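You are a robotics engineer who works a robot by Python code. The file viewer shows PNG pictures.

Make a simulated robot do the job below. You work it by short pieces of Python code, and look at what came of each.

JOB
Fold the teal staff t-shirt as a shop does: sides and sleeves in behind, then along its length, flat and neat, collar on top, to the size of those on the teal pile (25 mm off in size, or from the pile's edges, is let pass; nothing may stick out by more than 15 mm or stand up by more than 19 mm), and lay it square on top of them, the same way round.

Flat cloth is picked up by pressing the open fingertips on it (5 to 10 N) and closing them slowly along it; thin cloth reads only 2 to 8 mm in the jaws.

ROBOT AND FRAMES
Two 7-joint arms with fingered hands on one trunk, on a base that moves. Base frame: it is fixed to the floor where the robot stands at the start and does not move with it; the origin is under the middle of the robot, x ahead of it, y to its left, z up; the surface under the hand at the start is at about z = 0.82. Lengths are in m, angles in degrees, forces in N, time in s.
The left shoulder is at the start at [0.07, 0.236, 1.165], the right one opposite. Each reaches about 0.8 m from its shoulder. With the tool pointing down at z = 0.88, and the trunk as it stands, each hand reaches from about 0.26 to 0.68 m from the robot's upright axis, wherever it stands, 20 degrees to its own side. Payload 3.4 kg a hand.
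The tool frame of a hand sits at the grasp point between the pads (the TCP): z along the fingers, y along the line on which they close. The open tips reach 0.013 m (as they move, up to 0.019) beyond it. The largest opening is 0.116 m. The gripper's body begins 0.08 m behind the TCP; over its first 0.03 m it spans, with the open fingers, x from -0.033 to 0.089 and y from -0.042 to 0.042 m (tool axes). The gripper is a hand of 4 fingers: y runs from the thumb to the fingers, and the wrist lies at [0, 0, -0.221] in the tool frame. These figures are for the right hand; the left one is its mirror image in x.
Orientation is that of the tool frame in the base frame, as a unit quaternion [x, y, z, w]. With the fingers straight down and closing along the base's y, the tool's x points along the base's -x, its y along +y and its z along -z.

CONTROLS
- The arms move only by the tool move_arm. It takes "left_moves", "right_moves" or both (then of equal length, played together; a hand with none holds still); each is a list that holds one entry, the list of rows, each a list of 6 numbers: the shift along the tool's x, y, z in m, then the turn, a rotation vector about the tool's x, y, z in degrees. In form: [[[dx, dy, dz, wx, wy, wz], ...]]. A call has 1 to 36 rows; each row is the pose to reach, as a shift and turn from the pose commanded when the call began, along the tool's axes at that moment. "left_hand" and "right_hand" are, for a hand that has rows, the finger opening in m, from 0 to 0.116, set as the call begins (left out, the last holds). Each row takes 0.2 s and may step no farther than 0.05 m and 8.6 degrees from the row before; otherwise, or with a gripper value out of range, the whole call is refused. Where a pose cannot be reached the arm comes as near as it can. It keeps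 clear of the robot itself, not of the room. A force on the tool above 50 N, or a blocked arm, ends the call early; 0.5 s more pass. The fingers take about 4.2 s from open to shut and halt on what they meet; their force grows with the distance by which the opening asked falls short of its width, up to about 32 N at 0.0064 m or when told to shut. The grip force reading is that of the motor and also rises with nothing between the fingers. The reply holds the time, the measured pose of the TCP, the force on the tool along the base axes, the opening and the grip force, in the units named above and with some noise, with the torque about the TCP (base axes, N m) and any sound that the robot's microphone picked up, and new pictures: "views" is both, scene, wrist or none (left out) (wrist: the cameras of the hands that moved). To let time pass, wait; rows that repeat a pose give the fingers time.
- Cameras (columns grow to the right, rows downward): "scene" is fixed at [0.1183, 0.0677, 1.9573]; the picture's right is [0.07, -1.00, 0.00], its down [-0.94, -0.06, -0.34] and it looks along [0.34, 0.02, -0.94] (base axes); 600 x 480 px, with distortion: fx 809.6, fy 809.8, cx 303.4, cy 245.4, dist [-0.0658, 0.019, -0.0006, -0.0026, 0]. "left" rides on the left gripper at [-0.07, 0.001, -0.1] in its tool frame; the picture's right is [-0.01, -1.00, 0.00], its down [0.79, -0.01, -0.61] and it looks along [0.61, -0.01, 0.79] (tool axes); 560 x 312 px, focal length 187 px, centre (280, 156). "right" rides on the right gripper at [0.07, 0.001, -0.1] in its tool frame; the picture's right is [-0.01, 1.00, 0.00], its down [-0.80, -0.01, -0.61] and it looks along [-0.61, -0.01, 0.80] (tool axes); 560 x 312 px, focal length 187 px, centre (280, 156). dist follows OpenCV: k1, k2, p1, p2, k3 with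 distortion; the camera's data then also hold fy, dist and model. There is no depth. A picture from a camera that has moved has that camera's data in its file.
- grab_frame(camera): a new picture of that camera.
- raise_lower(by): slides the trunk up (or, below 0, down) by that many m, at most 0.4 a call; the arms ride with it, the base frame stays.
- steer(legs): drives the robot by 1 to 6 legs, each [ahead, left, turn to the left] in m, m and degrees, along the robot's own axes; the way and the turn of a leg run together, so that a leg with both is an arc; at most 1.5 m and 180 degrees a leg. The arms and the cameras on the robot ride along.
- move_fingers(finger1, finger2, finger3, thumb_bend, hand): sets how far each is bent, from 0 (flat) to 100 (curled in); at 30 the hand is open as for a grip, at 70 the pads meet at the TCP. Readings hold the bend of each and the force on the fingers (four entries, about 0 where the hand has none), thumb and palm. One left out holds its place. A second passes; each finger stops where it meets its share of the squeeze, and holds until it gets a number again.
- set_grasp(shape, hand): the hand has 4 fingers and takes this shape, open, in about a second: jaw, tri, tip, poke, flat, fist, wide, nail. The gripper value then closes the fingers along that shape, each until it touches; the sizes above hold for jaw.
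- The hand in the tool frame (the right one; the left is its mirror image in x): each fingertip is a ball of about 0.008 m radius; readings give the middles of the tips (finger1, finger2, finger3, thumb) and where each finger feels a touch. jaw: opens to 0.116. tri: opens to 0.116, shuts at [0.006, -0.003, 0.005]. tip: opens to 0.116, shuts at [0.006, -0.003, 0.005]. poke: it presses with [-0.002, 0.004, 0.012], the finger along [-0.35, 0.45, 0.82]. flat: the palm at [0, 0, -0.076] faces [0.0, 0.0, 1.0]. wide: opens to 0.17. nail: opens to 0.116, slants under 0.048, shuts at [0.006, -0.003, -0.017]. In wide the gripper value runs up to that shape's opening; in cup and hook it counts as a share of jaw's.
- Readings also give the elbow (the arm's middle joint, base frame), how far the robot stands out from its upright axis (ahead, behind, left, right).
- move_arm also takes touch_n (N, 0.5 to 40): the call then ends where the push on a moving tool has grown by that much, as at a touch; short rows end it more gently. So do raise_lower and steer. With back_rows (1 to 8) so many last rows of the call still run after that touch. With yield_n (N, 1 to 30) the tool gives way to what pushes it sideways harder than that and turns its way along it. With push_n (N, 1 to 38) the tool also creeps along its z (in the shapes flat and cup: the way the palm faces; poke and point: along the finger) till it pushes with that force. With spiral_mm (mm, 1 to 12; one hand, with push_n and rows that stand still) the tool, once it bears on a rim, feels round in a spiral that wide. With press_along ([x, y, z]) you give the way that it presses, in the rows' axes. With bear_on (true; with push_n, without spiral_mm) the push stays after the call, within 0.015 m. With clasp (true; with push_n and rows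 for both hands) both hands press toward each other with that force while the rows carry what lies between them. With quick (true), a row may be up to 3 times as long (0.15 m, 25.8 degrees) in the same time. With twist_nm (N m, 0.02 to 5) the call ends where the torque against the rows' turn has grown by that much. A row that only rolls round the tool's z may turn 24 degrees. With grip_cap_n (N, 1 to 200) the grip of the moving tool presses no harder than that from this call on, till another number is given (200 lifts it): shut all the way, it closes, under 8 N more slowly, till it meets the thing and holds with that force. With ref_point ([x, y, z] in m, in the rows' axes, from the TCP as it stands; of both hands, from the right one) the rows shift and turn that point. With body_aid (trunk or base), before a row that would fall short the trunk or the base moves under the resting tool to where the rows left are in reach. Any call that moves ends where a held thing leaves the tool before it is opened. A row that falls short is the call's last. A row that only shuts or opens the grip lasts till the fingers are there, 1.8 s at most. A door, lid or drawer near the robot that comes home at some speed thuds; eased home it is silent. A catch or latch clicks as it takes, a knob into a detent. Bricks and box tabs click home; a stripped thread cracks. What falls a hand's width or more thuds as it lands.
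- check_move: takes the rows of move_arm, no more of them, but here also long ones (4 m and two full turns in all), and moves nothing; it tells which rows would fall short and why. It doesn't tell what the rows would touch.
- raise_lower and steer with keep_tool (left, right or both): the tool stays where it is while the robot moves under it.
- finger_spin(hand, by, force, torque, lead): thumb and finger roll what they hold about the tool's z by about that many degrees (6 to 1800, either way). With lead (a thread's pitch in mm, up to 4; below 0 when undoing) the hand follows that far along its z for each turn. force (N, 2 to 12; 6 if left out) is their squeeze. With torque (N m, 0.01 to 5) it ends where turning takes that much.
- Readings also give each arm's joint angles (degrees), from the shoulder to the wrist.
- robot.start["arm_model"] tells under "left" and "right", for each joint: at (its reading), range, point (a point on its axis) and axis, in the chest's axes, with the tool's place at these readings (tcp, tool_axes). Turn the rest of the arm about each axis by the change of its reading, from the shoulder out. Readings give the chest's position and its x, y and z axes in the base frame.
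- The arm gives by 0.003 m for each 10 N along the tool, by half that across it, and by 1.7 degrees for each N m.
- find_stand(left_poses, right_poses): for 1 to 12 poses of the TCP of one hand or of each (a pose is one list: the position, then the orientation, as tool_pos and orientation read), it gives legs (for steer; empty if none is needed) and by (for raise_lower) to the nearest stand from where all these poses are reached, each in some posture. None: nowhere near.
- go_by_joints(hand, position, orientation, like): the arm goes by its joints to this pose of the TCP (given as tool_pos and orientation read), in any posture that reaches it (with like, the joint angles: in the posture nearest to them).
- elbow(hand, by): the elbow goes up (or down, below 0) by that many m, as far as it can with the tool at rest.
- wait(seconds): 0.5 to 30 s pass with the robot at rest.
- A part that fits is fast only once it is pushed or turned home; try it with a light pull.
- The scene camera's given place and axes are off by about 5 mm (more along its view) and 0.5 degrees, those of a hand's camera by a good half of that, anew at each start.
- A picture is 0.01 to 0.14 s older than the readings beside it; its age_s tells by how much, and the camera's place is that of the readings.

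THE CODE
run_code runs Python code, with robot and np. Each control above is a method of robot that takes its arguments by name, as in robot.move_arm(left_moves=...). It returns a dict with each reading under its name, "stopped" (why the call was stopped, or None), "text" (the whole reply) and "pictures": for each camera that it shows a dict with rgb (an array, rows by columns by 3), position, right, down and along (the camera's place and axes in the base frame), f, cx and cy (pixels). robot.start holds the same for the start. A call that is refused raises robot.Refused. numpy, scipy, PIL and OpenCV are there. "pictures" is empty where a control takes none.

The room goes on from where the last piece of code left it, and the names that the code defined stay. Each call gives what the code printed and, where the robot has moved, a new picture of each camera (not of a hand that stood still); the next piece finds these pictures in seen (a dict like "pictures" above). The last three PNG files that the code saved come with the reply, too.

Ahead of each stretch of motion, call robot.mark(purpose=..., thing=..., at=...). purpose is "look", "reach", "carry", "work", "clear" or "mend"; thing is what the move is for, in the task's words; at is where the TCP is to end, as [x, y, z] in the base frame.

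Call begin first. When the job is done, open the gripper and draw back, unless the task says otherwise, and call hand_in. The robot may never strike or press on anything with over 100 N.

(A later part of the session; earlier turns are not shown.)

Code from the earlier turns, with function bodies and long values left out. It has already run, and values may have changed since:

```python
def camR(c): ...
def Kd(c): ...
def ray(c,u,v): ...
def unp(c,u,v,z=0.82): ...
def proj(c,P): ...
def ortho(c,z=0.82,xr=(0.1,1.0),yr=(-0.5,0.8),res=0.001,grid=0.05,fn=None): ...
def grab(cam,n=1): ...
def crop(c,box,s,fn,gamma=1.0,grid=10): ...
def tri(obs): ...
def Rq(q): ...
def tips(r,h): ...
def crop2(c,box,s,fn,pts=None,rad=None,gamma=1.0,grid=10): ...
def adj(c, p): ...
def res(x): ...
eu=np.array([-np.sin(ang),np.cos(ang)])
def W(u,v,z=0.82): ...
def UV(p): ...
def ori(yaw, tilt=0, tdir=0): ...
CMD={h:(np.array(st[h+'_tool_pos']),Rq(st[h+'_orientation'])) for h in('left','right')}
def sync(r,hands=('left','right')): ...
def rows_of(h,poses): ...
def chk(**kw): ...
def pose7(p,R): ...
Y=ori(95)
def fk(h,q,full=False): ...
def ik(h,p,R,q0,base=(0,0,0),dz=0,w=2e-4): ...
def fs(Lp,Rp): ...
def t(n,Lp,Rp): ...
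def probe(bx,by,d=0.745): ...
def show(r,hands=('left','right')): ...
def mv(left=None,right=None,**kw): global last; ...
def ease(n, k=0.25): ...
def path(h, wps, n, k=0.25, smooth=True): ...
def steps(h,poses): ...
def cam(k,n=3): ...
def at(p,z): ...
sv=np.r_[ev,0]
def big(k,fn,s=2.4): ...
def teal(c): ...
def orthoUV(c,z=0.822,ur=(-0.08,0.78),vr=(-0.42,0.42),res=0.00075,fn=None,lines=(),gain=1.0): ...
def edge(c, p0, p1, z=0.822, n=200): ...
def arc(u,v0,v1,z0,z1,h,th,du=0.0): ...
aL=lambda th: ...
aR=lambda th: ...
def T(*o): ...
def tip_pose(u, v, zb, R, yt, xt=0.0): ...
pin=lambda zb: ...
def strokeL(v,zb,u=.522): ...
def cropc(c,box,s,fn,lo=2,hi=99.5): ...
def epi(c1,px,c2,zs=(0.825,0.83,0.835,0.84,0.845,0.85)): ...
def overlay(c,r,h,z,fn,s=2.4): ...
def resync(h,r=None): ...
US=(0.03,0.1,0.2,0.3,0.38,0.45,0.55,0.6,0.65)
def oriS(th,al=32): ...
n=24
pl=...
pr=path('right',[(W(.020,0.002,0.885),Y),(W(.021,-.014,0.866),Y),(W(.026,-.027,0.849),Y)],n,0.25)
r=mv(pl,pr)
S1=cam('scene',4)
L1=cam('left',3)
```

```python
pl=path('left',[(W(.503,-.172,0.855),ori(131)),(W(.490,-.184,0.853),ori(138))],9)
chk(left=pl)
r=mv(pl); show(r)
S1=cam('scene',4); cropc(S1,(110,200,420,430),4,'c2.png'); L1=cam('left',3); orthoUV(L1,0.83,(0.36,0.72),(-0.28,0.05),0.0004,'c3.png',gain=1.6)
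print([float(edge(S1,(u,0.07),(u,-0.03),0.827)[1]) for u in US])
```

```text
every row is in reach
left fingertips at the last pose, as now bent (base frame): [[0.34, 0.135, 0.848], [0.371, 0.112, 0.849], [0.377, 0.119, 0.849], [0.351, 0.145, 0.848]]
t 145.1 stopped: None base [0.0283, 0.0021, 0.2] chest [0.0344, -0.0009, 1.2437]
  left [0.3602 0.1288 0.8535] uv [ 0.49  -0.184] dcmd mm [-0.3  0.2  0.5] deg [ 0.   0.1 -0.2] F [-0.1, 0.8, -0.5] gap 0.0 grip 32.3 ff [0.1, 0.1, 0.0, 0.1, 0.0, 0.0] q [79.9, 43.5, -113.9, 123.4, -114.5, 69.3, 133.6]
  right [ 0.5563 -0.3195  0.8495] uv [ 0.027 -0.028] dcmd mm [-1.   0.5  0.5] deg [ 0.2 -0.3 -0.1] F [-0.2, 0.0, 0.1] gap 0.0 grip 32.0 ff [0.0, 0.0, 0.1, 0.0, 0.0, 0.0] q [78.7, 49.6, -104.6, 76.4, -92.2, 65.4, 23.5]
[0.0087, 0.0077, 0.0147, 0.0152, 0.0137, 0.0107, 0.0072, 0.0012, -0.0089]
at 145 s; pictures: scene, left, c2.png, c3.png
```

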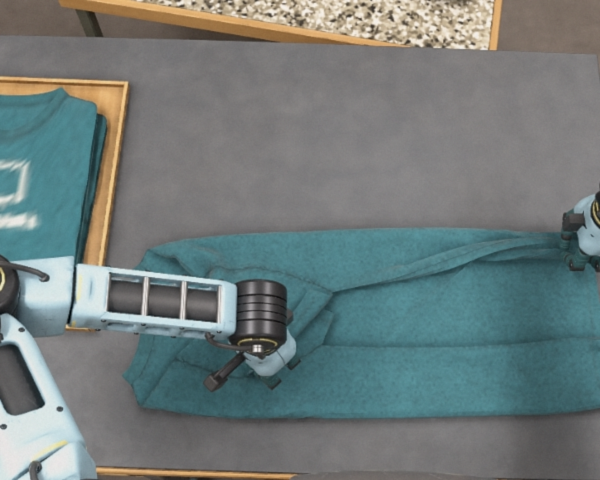

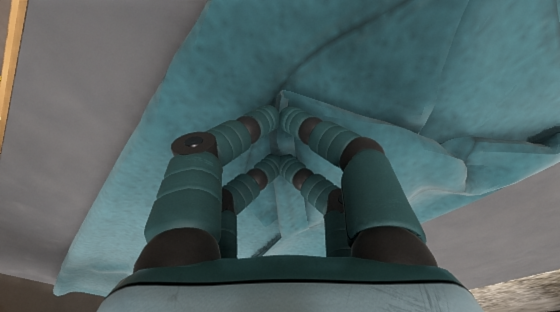

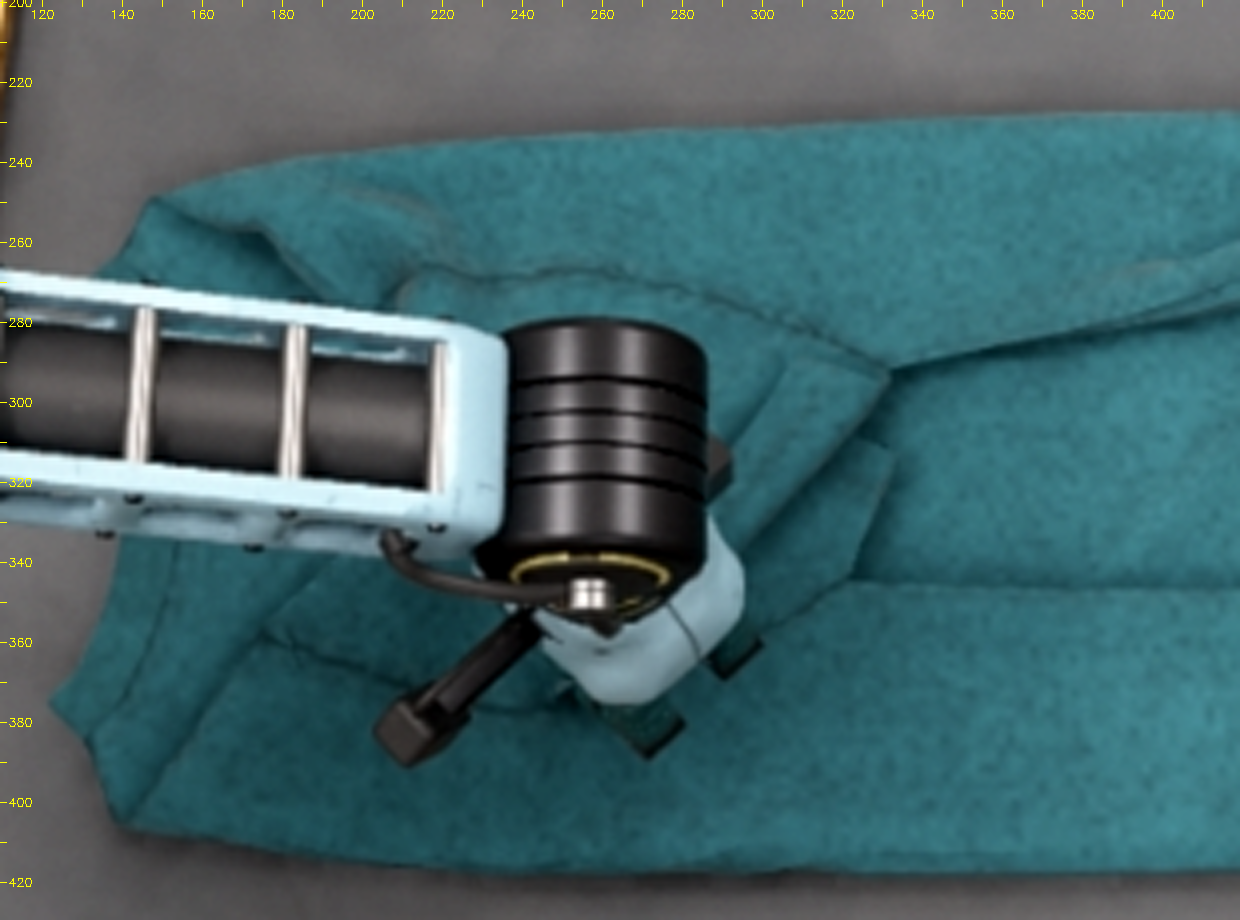

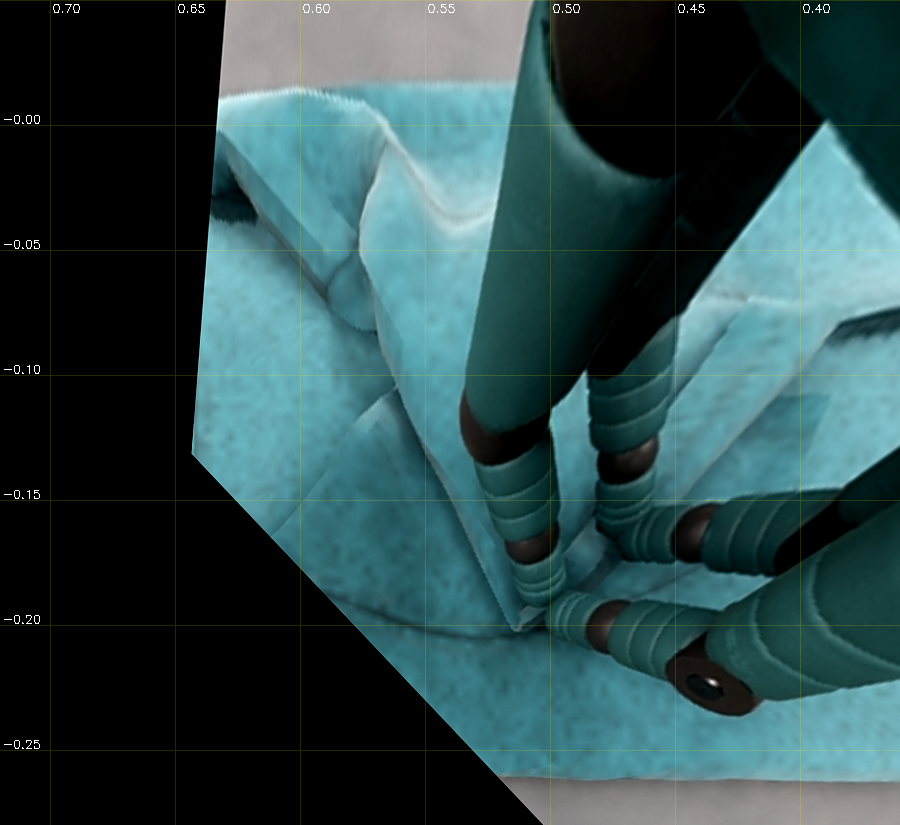

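```python
robot.mark(purpose='work',thing='let go and smooth the far flap and sleeve flat',at=list(map(float,W(.03,-.09,0.847))))
nL=CMD['left'][1][:,1]  # tool y: leading direction
ds=[0,0,0.001,0.003,0.005,0.007,0.009,0.011,0.012]
pl=[(CMD['left'][0]+nL*d,CMD['left'][1]) for d in ds]
pr=[(CMD['right'][0]-sv*d*0.6,Y) for d in ds]
r=mv(pl,pr,left_hand=0.04,right_hand=0.04); show(r)
S1=cam('scene',4); cropc(S1,(110,200,600,430),2.6,'c2.png'); L1=big('left','c3.png'); R1=big('right','c1.png')
```

```text
t 148.6 stopped: None base [0.0283, 0.0021, 0.2] chest [0.0343, -0.0008, 1.2437]
  left [0.3519 0.1196 0.8528] uv [ 0.482 -0.193] dcmd mm [-0.6 -0.1 -0.2] deg [ 0.   0.1 -0.3] F [-0.3, 0.1, -0.1] gap 0.0408 grip 0.0 ff [0.0, 0.0, 0.0, 0.0, 0.0, 0.0] q [79.2, 41.9, -113.7, 124.1, -115.4, 69.9, 136.0]
  right [ 0.5492 -0.3198  0.8495] uv [ 0.027 -0.035] dcmd mm [-1.   0.8  0.5] deg [ 0.2 -0.3 -0.1] F [0.1, -0.3, -0.3] gap 0.0416 grip 0.1 ff [0.0, 0.0, 0.0, 0.0, 0.0, 0.1] q [78.8, 51.0, -104.8, 78.8, -92.8, 65.2, 24.6]
at 149 s; pictures: scene, right, left, c2.png, c3.png, c1.png
```

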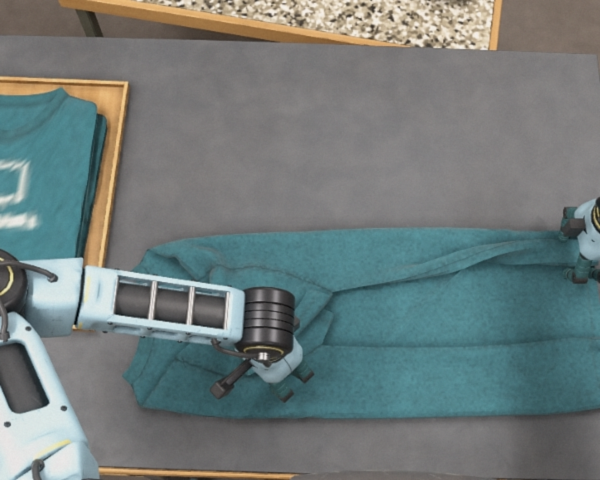

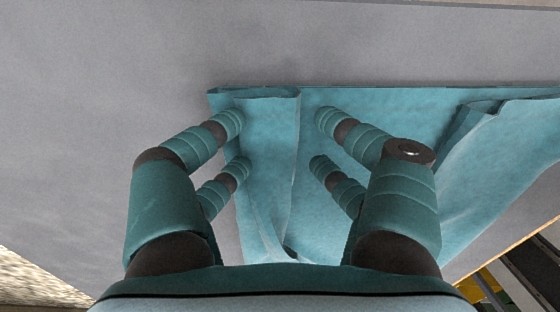

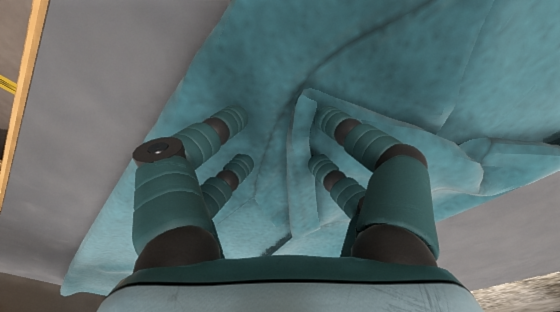

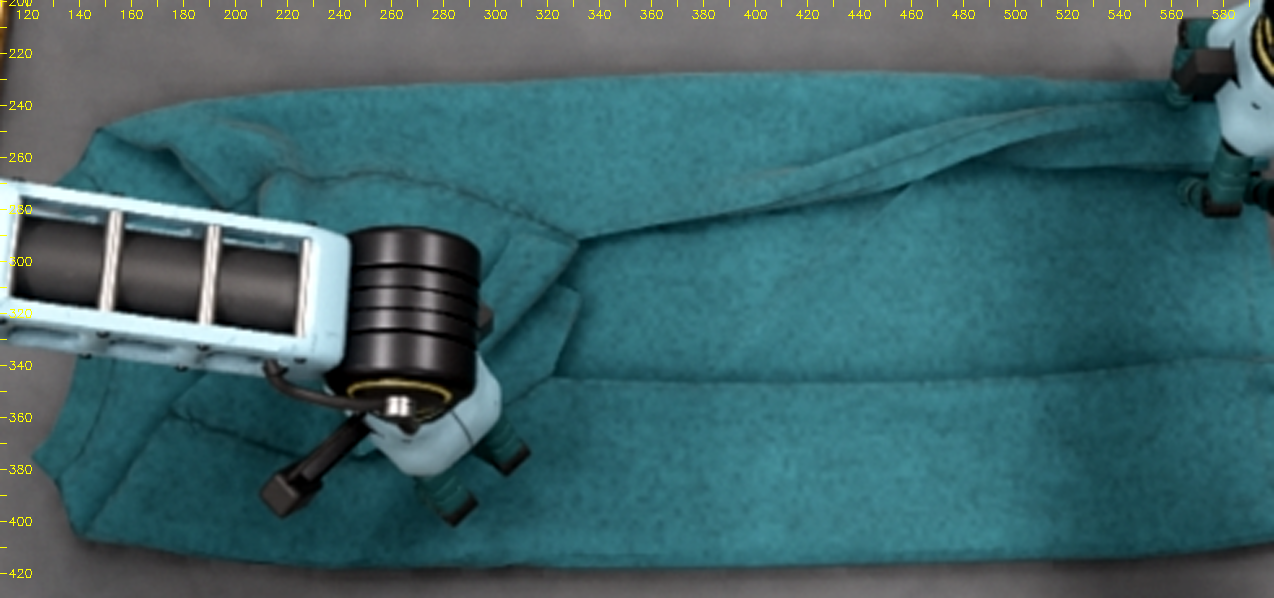

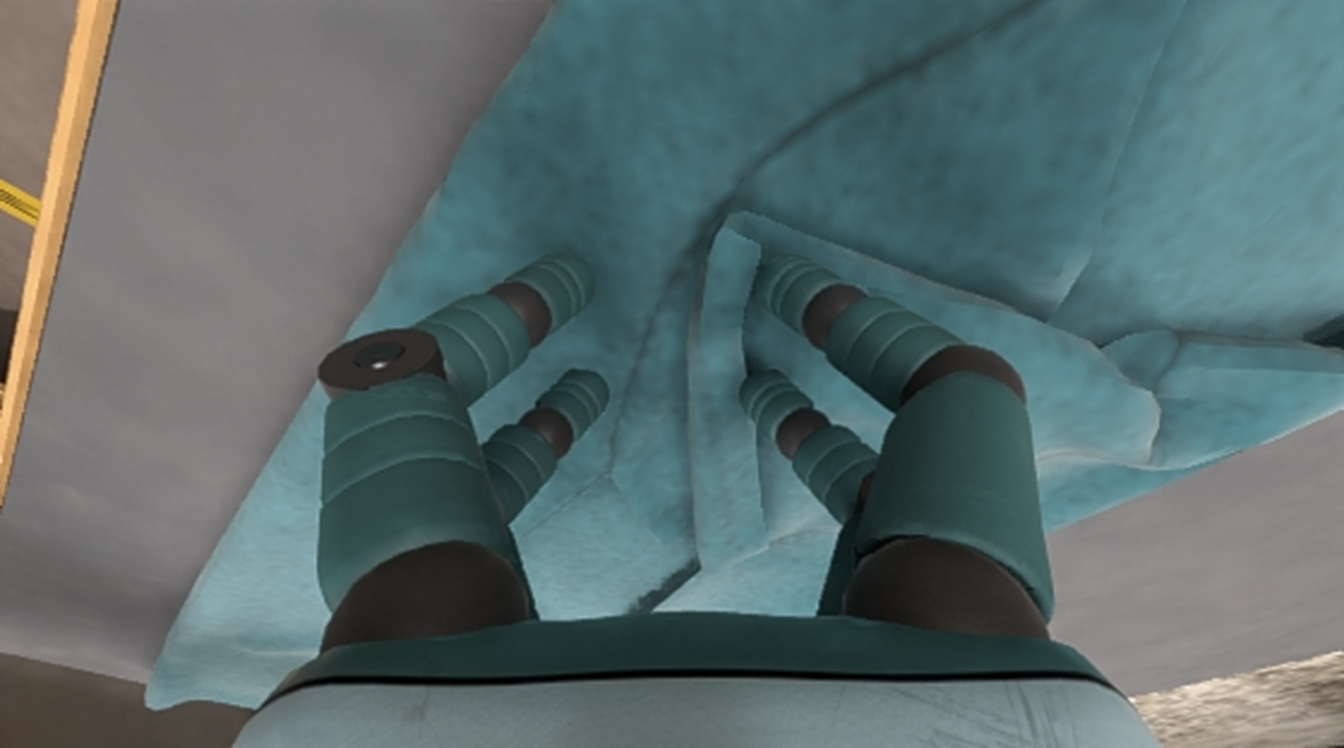

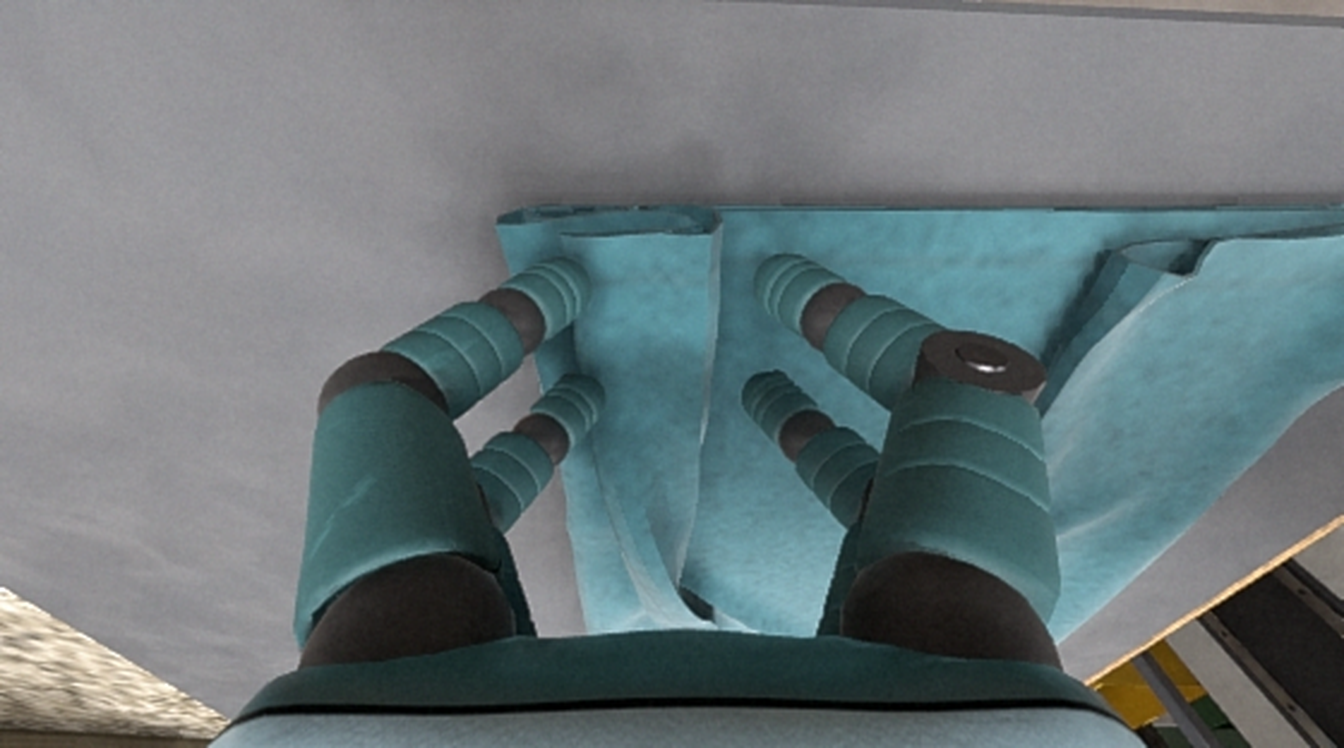

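```python
R1=cam('right',6); cropc(R1,(195,75,315,200),8,'c1.png',1,99)
def onu(c,px,u0):
    o=c['position']; d=ray(c,*px); t_=(u0-UV(o)[0])/(d[:2]@eu); p=o+d*t_; return UV(p).round(4).tolist(),float(p[2].round(4))
print(UV(unp(R1,330,86,0.820)),UV(unp(R1,230,85.5,0.820)))
u0=UV(unp(R1,330,86,0.820))[0]
for px in [(234,98),(260,97),(296,97),(300,92),(208,93),(207,90),(225,91)]: print(px,onu(R1,px,u0),onu(R1,px,u0+0.002))
```

```text
[-0.00435321 -0.06845981] [-0.00520982 -0.00193312]
(234, 98) ([-0.0044, -0.0086], 0.8408) ([-0.0024, -0.0072], 0.8354)
(260, 97) ([-0.0044, -0.0236], 0.8395) ([-0.0024, -0.0229], 0.834)
(296, 97) ([-0.0044, -0.0446], 0.84) ([-0.0024, -0.045], 0.8345)
(300, 92) ([-0.0044, -0.0476], 0.8314) ([-0.0024, -0.0482], 0.8254)
(208, 93) ([-0.0044, 0.0093], 0.8319) ([-0.0024, 0.0116], 0.826)
(207, 90) ([-0.0044, 0.0117], 0.8262) ([-0.0024, 0.0141], 0.82)
(225, 91) ([-0.0044, -0.0004], 0.8284) ([-0.0024, 0.0014], 0.8223)
at 149 s; pictures: c1.png
```

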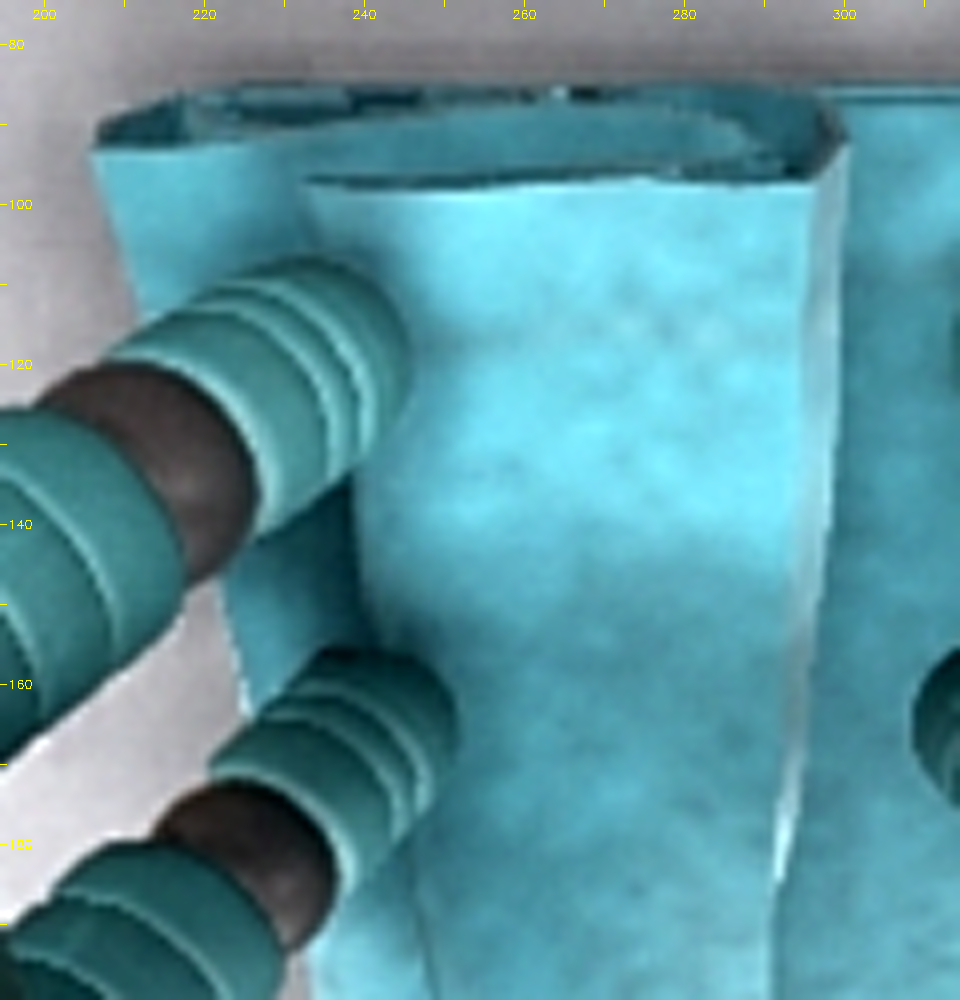

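```python
s=ease(10,0.2); p0=CMD['left'][0].copy(); RL=CMD['left'][1]
pl=[(at(p0+nL*0.042*a,0.853-0.003*min(1,a*4)),RL) for a in s]
pr=[(W(.027,-.034-0.042*a,0.849-0.003*min(1,a*8)),Y) for a in s]
r=mv(pl,pr); show(r)
S1=cam('scene',4); cropc(S1,(110,200,600,430),2.6,'c2.png'); L1=big('left','c3.png'); R1=big('right','c1.png')
print([float(edge(S1,(u,0.07),(u,-0.03),0.827)[1]) for u in US])
```

```text
t 150.9 stopped: None base [0.0283, 0.0021, 0.2] chest [0.0342, -0.0011, 1.2442]
  left [0.3243 0.0886 0.8496] uv [ 0.453 -0.224] dcmd mm [-0.1  0.1 -0.4] deg [ 0.1  0.1 -0.3] F [0.0, 0.1, -0.5] gap 0.0408 grip 0.1 ff [0.0, 0.1, 0.0, 0.0, 0.0, 0.1] q [76.3, 35.7, -113.2, 125.4, -118.4, 72.4, 144.1]
  right [ 0.5071 -0.3224  0.8466] uv [ 0.028 -0.077] dcmd mm [-1.3  0.8  0.6] deg [ 0.2 -0.3 -0.1] F [0.2, -0.2, -0.1] gap 0.0416 grip 0.1 ff [0.0, 0.1, 0.1, 0.0, 0.1, 0.0] q [80.3, 58.3, -108.3, 90.9, -96.4, 63.2, 30.2]
[0.0082, 0.0082, 0.0147, 0.0152, 0.0137, 0.0107, 0.0077, 0.0022, -0.0084]
at 151 s; pictures: scene, right, left, c2.png, c3.png, c1.png
```

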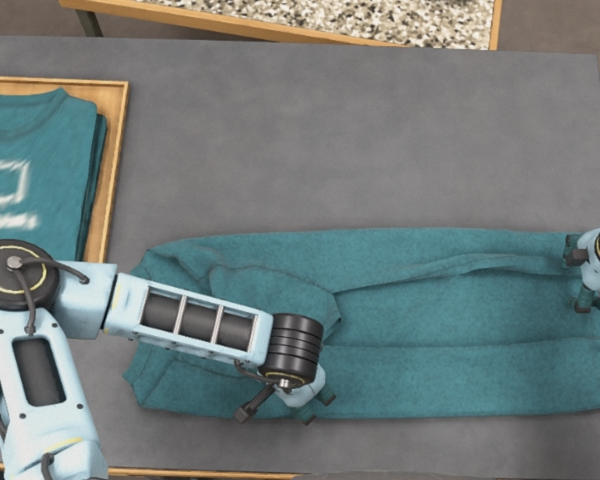

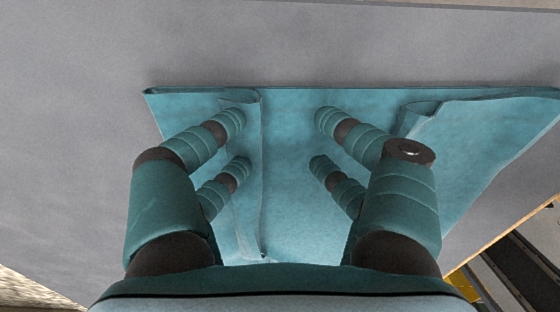

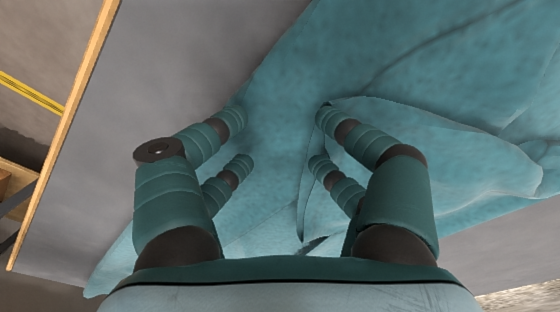

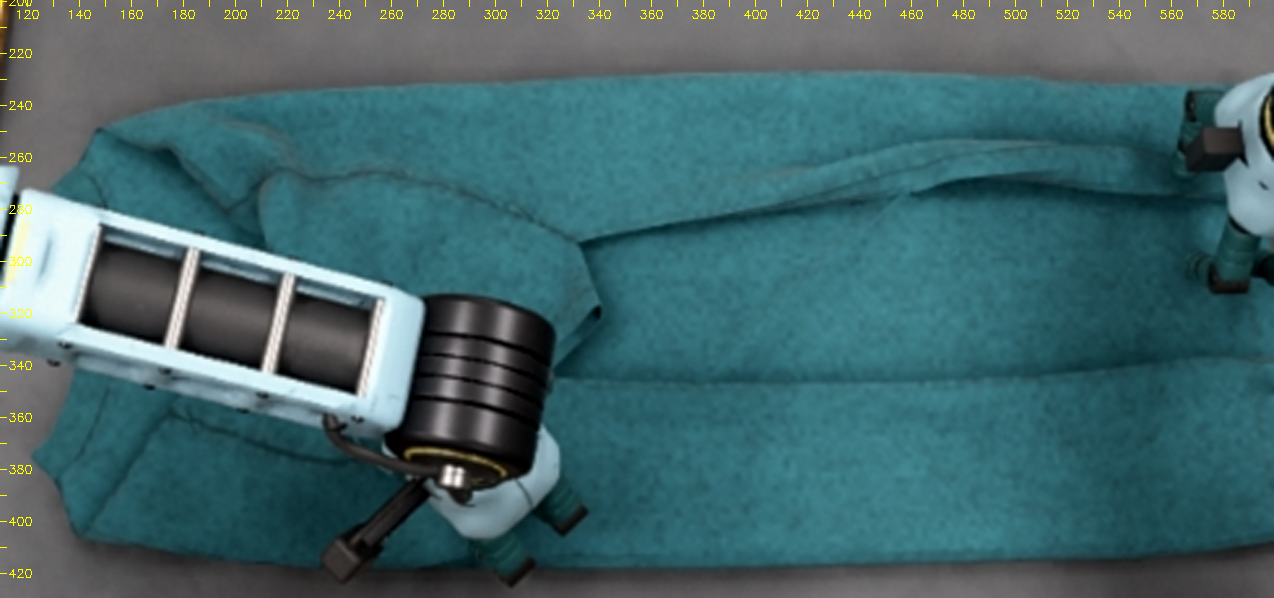

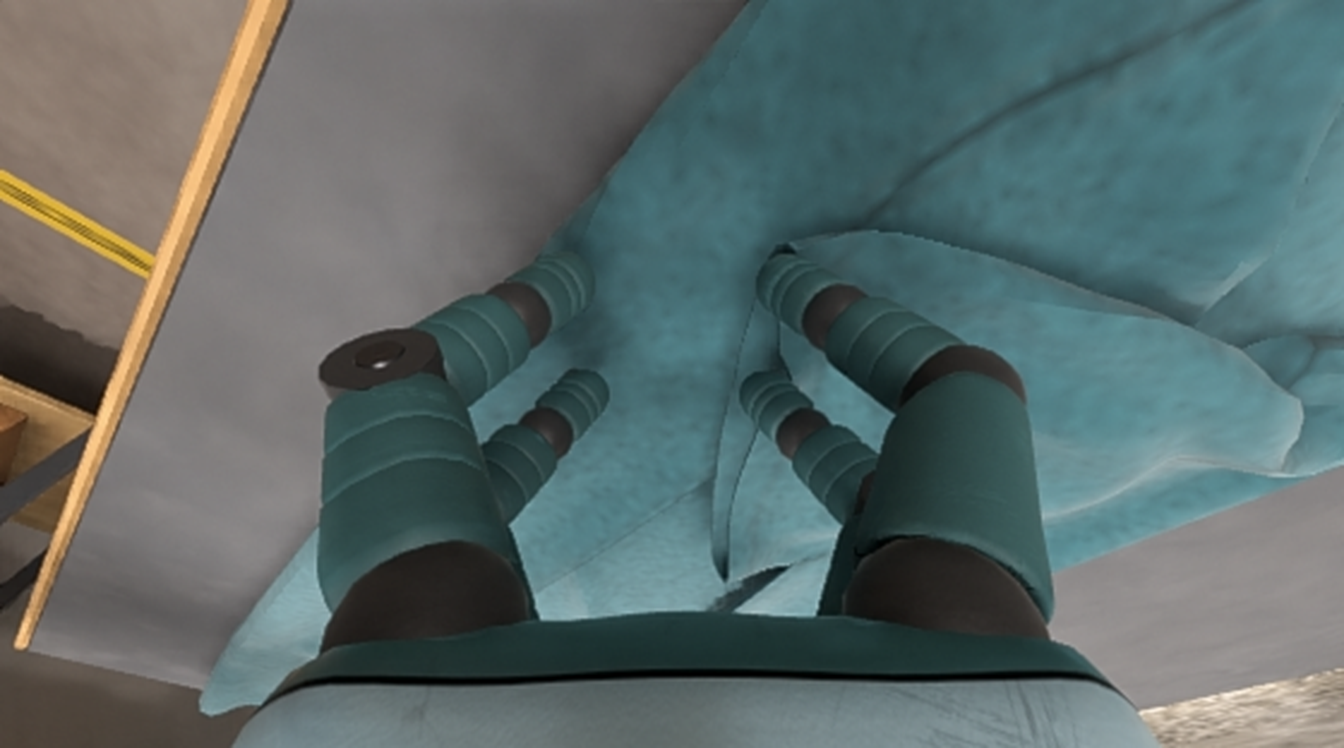

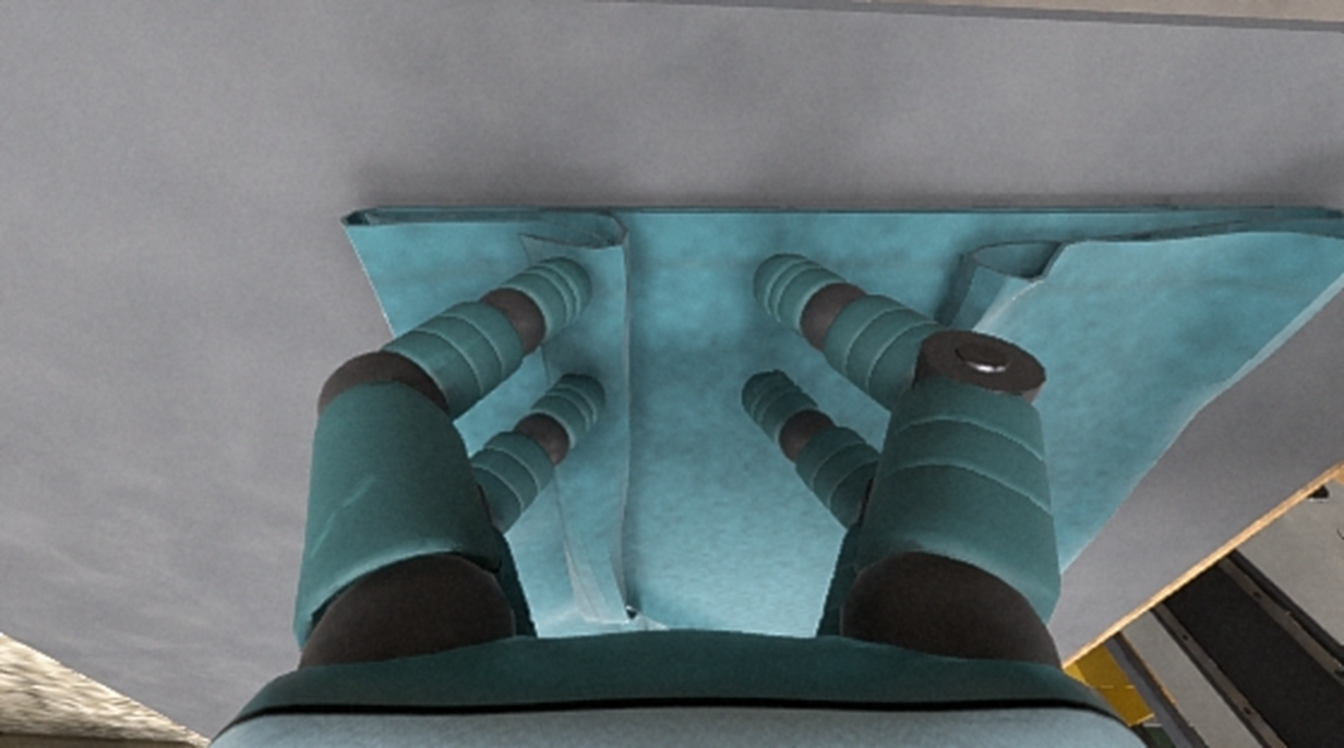

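```python
n=22
def tipR(u,v,zb,tilt): return tip_pose(u,v,zb,ori(95,tilt,185),-0.029)
s=ease(n,0.15)
pr=[tipR(.027+0.004*a,-.047-0.058*a,0.833,16*min(1,a*1.5)) for a in s]
pl=path('left',[(at(CMD['left'][0],0.88),ori(133)),(W(.52,-.15,0.905),ori(85)),(W(.575,-.06,0.895),ori(20))],n,0.15)
print(steps('left',pl),steps('right',pr)); chk(left=pl,right=pr)
r=mv(pl,pr); show(r)
S1=cam('scene',4); cropc(S1,(110,200,600,430),2.6,'c2.png'); L1=big('left','c3.png'); R1=big('right','c1.png')
print([float(edge(S1,(u,0.07),(u,-0.03),0.827)[1]) for u in US])
```

```text
(np.float64(0.017), np.float64(6.8)) (np.float64(0.003), np.float64(1.3))
every row is in reach
left fingertips at the last pose, as now bent (base frame): [[0.484, 0.258, 0.89], [0.449, 0.244, 0.89], [0.468, 0.191, 0.89], [0.503, 0.204, 0.891]]
right fingertips at the last pose, as now bent (base frame): [[0.426, -0.345, 0.857], [0.422, -0.307, 0.857], [0.476, -0.302, 0.842], [0.479, -0.339, 0.842]]
t 156.0 stopped: None base [0.0283, 0.0021, 0.2] chest [0.0344, -0.0006, 1.2443]
  left [0.476  0.2243 0.895 ] uv [ 0.575 -0.061] dcmd mm [-0.6  0.2  0. ] deg [ 0.3  0.1 -0.1] F [-0.4, -0.4, 0.0] gap 0.0408 grip 0.0 ff [0.0, 0.1, 0.0, 0.0, 0.0, 0.1] q [92.1, 51.6, -115.3, 106.0, -95.8, 67.1, -15.0]
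  right [ 0.452  -0.3231  0.8543] uv [ 0.032 -0.132] dcmd mm [-0.8  1.   0.5] deg [ 0.  -0.5 -0.3] F [0.6, -0.9, 0.1] gap 0.0416 grip 0.0 ff [0.0, 0.0, 0.0, 0.0, 0.0, 0.0] q [80.5, 57.0, -108.5, 89.7, -87.8, 76.9, 27.7]
[0.0052, 0.0077, 0.0142, 0.0152, 0.0137, 0.0107, 0.0273, -0.0144, 0.07]
at 156 s; pictures: scene, right, left, c2.png, c3.png, c1.png
```

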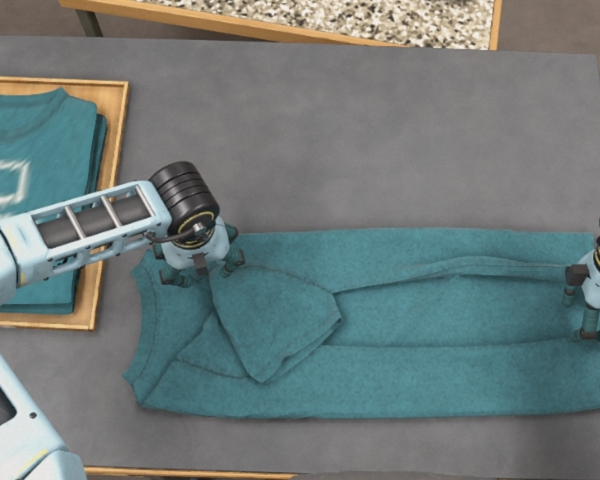

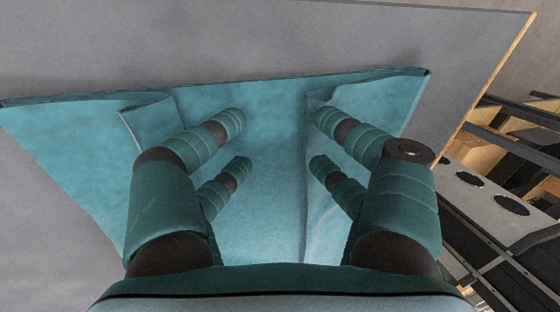

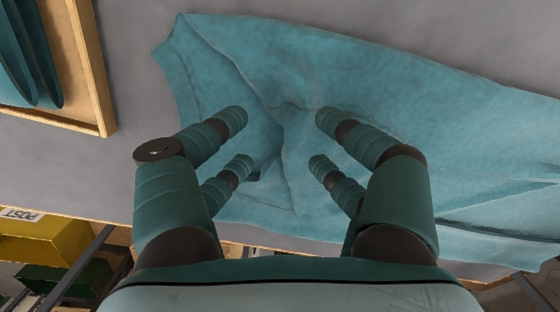

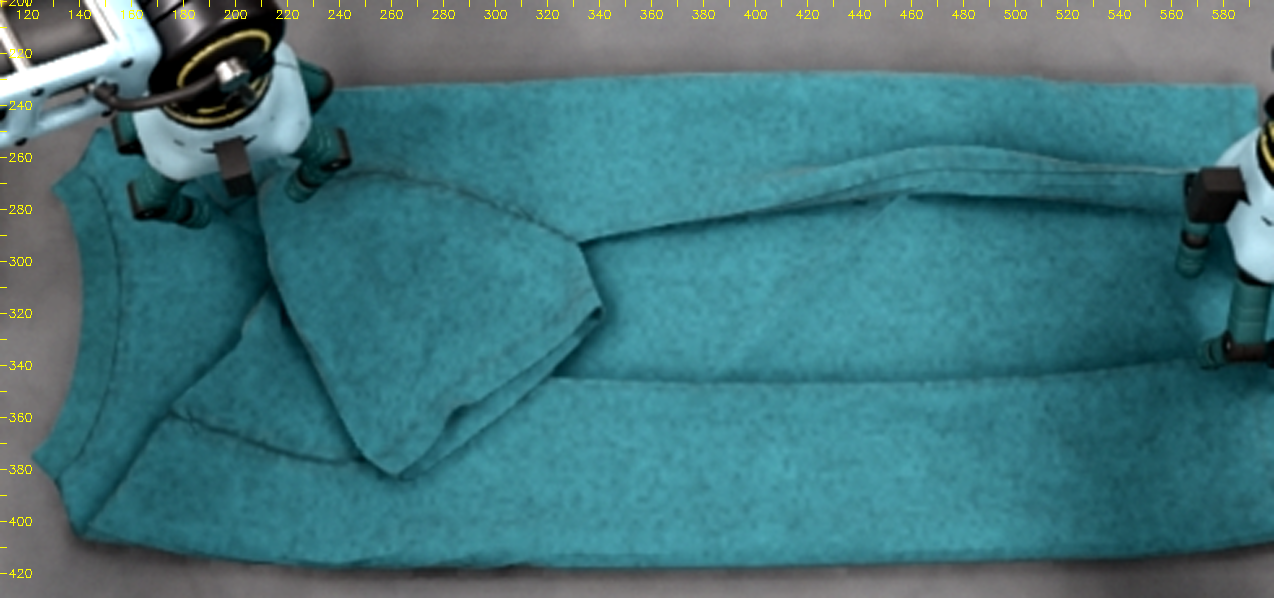

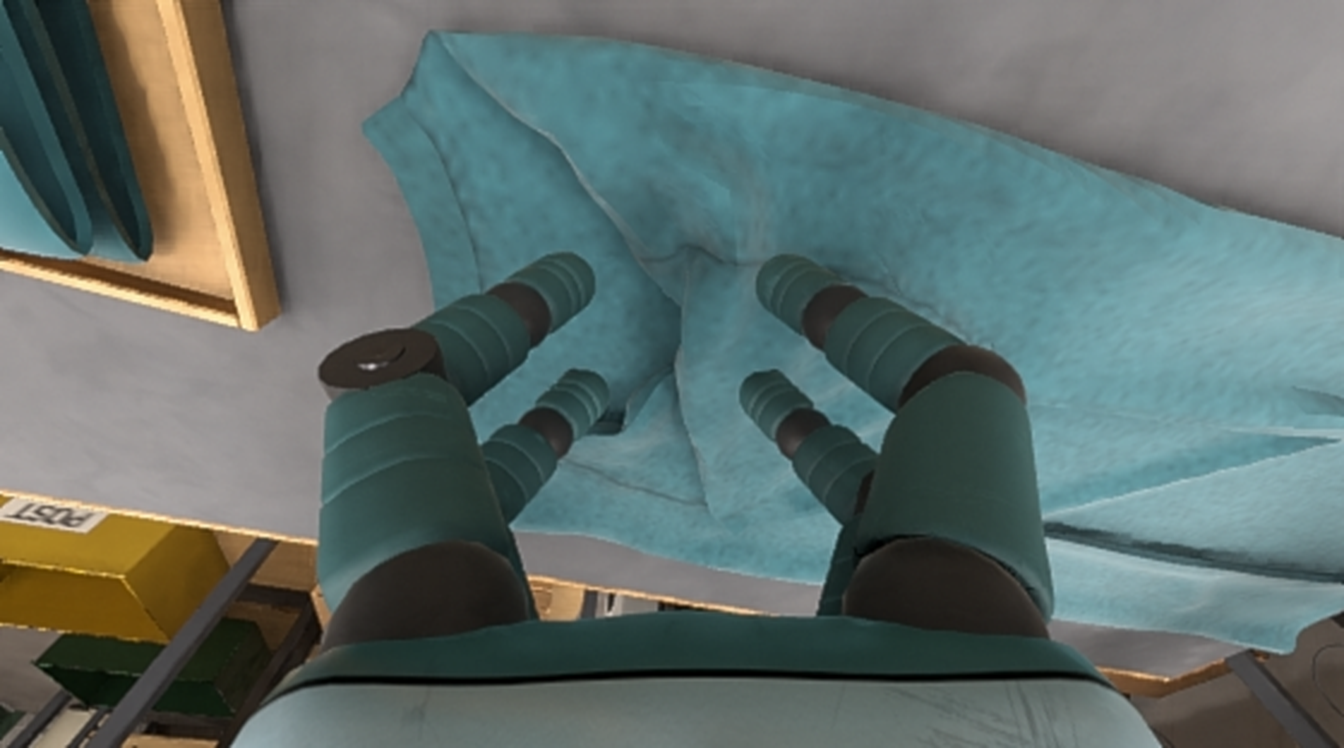

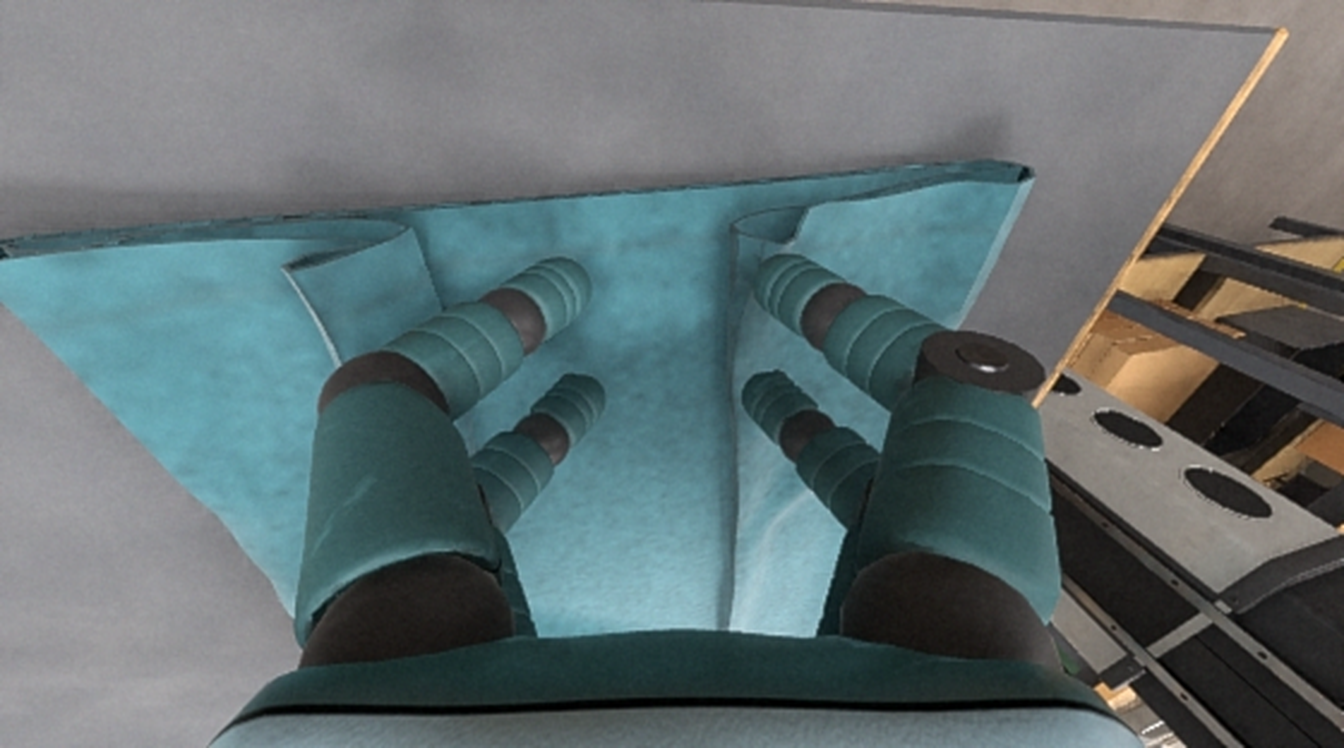

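```python
L1=cam('left',6); cropc(L1,(170,0,400,230),5,'c1.png',1,99)
T((S1,(214,265)),(L1,(290,103)))
T((S1,(198,281)),(L1,(268,108)))
T((S1,(175,256)),(L1,(231,57)))
T((S1,(148,249)),(L1,(181,13)))
T((S1,(262,381)),(L1,(296,215)))
R1=cam('right',4)
for px in [(118,111),(172,96),(140,151)]: print(px,onu(R1,px,-0.002))
for px in [(560,266),(520,263),(480,256),(440,261),(400,275)]: print(px,UV(unp(S1,*px,0.845)).round(3))
for px in [(560,281),(520,277),(480,273),(440,276),(400,281),(335,292)]: print(px,UV(unp(S1,*px,0.83)).round(3))
```

```text
[ 0.5657 -0.047 ] z 0.8436 [[-1.7, 0.6], [3.1, -0.2]]
[ 0.5859 -0.0646] z 0.8272 [[1.3, -0.3], [-2.1, -0.1]]
[ 0.6215 -0.0285] z 0.835 [[0.2, 0.0], [-0.5, -0.1]]
[ 0.664  -0.0121] z 0.82 [[0.6, 0.3], [-1.4, -1.1]]
[ 0.4992 -0.2153] z 0.8255 [[-3.9, 1.5], [3.9, -0.1]]
(118, 111) ([-0.002, -0.0543], 0.8477)
(172, 96) ([-0.002, -0.0757], 0.8331)
(140, 151) ([-0.002, -0.0745], 0.8874)
(560, 266) [ 0.056 -0.054]
(520, 263) [ 0.115 -0.049]
(480, 256) [ 0.173 -0.037]
(440, 261) [ 0.233 -0.044]
(400, 275) [ 0.293 -0.065]
(560, 281) [ 0.053 -0.073]
(520, 277) [ 0.113 -0.066]
(480, 273) [ 0.172 -0.059]
(440, 276) [ 0.232 -0.063]
(400, 281) [ 0.292 -0.069]
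(335, 292) [ 0.388 -0.085]
at 156 s; pictures: c1.png
```

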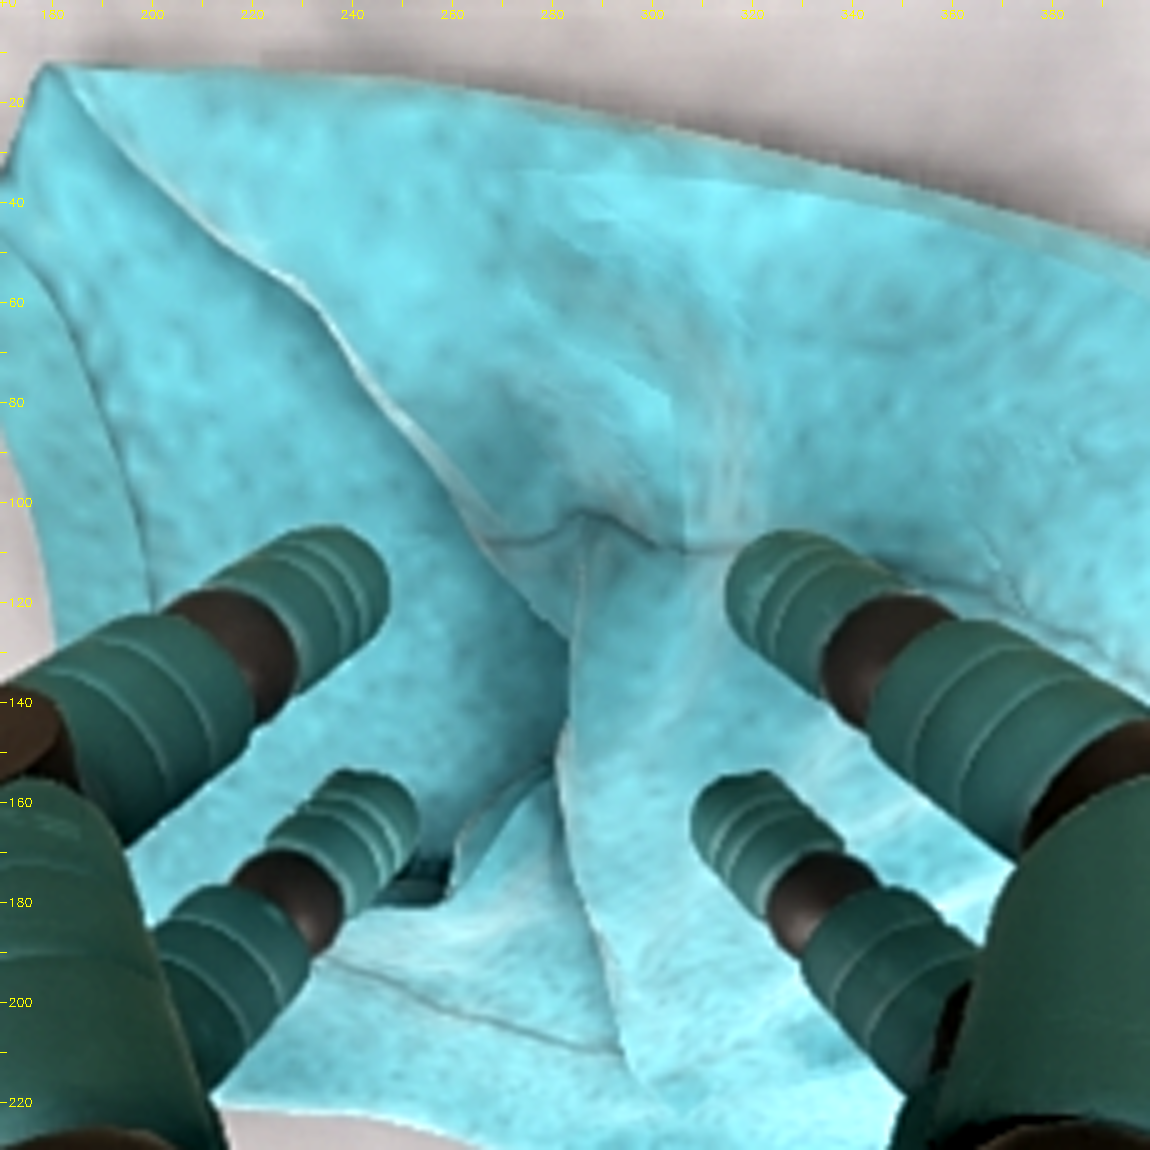

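```python
robot.mark(purpose='work',thing='pat the shoulder tuck flat and tip the far flap edge over',at=list(map(float,W(.56,-.058,0.84))))
YP=ori(8); gp=W(.560,-.058)
n=14
pr=path('right',[tipR(.034,-.10,0.86,16),tipR(.04,-.05,0.868,14),tipR(.045,-.03,0.85,12),tipR(.045,-.032,0.833,12)],n,0.2)
pl=path('left',[(at(gp,0.87),YP),(at(gp,0.847),YP)],n,0.2)
r=mv(pl,pr,left_hand=0.012)
r=mv([(at(gp,z),YP) for z in (0.844,0.842,0.840,0.838,0.837,0.836,0.835)],touch_n=7); show(r,['left']); resync('left')
s=ease(12,0.2)
pr=[tipR(.045+0.02*a,-.032-0.055*a,0.833,12) for a in s]
pl=path('left',[(at(gp,0.895),YP)],12,0.3)
r=mv(pl,pr,left_hand=0.04); show(r)
S1=cam('scene',4); cropc(S1,(110,200,600,430),2.6,'c2.png'); L1=cam('left',4); cropc(L1,(170,0,400,230),5,'c3.png',1,99); R1=big('right','c1.png')
print([float(edge(S1,(u,0.07),(u,-0.03),0.827)[1]) for u in US])
```

```text
t 161.2 stopped: None base [0.0283, 0.0021, 0.2] chest [0.0341, -0.0007, 1.2448]
  left [0.4799 0.2094 0.8372] uv [ 0.56  -0.058] dcmd mm [-0.   0.1  2.2] deg [ 0.1 -0.3  0.1] F [0.1, -0.2, 5.8] gap 0.0119 grip 0.0 ff [0.0, 0.0, 0.0, 0.0, 0.0, 0.1] q [86.0, 44.8, -118.4, 98.8, -99.0, 59.5, -24.8]
t 165.3 stopped: None base [0.0283, 0.0021, 0.2] chest [0.0344, -0.0004, 1.2447]
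  left [0.4795 0.2097 0.8927] uv [ 0.56  -0.058] dcmd mm [-0.4  0.4 -2.3] deg [ 0.1 -0.2  0.1] F [-0.1, -0.4, -0.7] gap 0.04 grip 0.1 ff [0.0, 0.1, 0.1, 0.1, 0.0, 0.0] q [91.9, 48.8, -115.5, 104.8, -95.6, 66.4, -25.1]
  right [ 0.466  -0.2882  0.8522] uv [ 0.066 -0.115] dcmd mm [-0.9  0.5  0.3] deg [ 0.3 -0.2 -0.2] F [0.4, -0.9, 0.0] gap 0.0416 grip 0.0 ff [0.1, 0.0, 0.1, 0.0, 0.0, 0.0] q [79.2, 53.8, -106.6, 91.2, -90.5, 74.5, 32.9]
[0.07, 0.0072, 0.0142, 0.0152, 0.0137, 0.0117, 0.0228, -0.0104, 0.0278]
at 165 s; pictures: scene, right, left, c2.png, c3.png, c1.png
```

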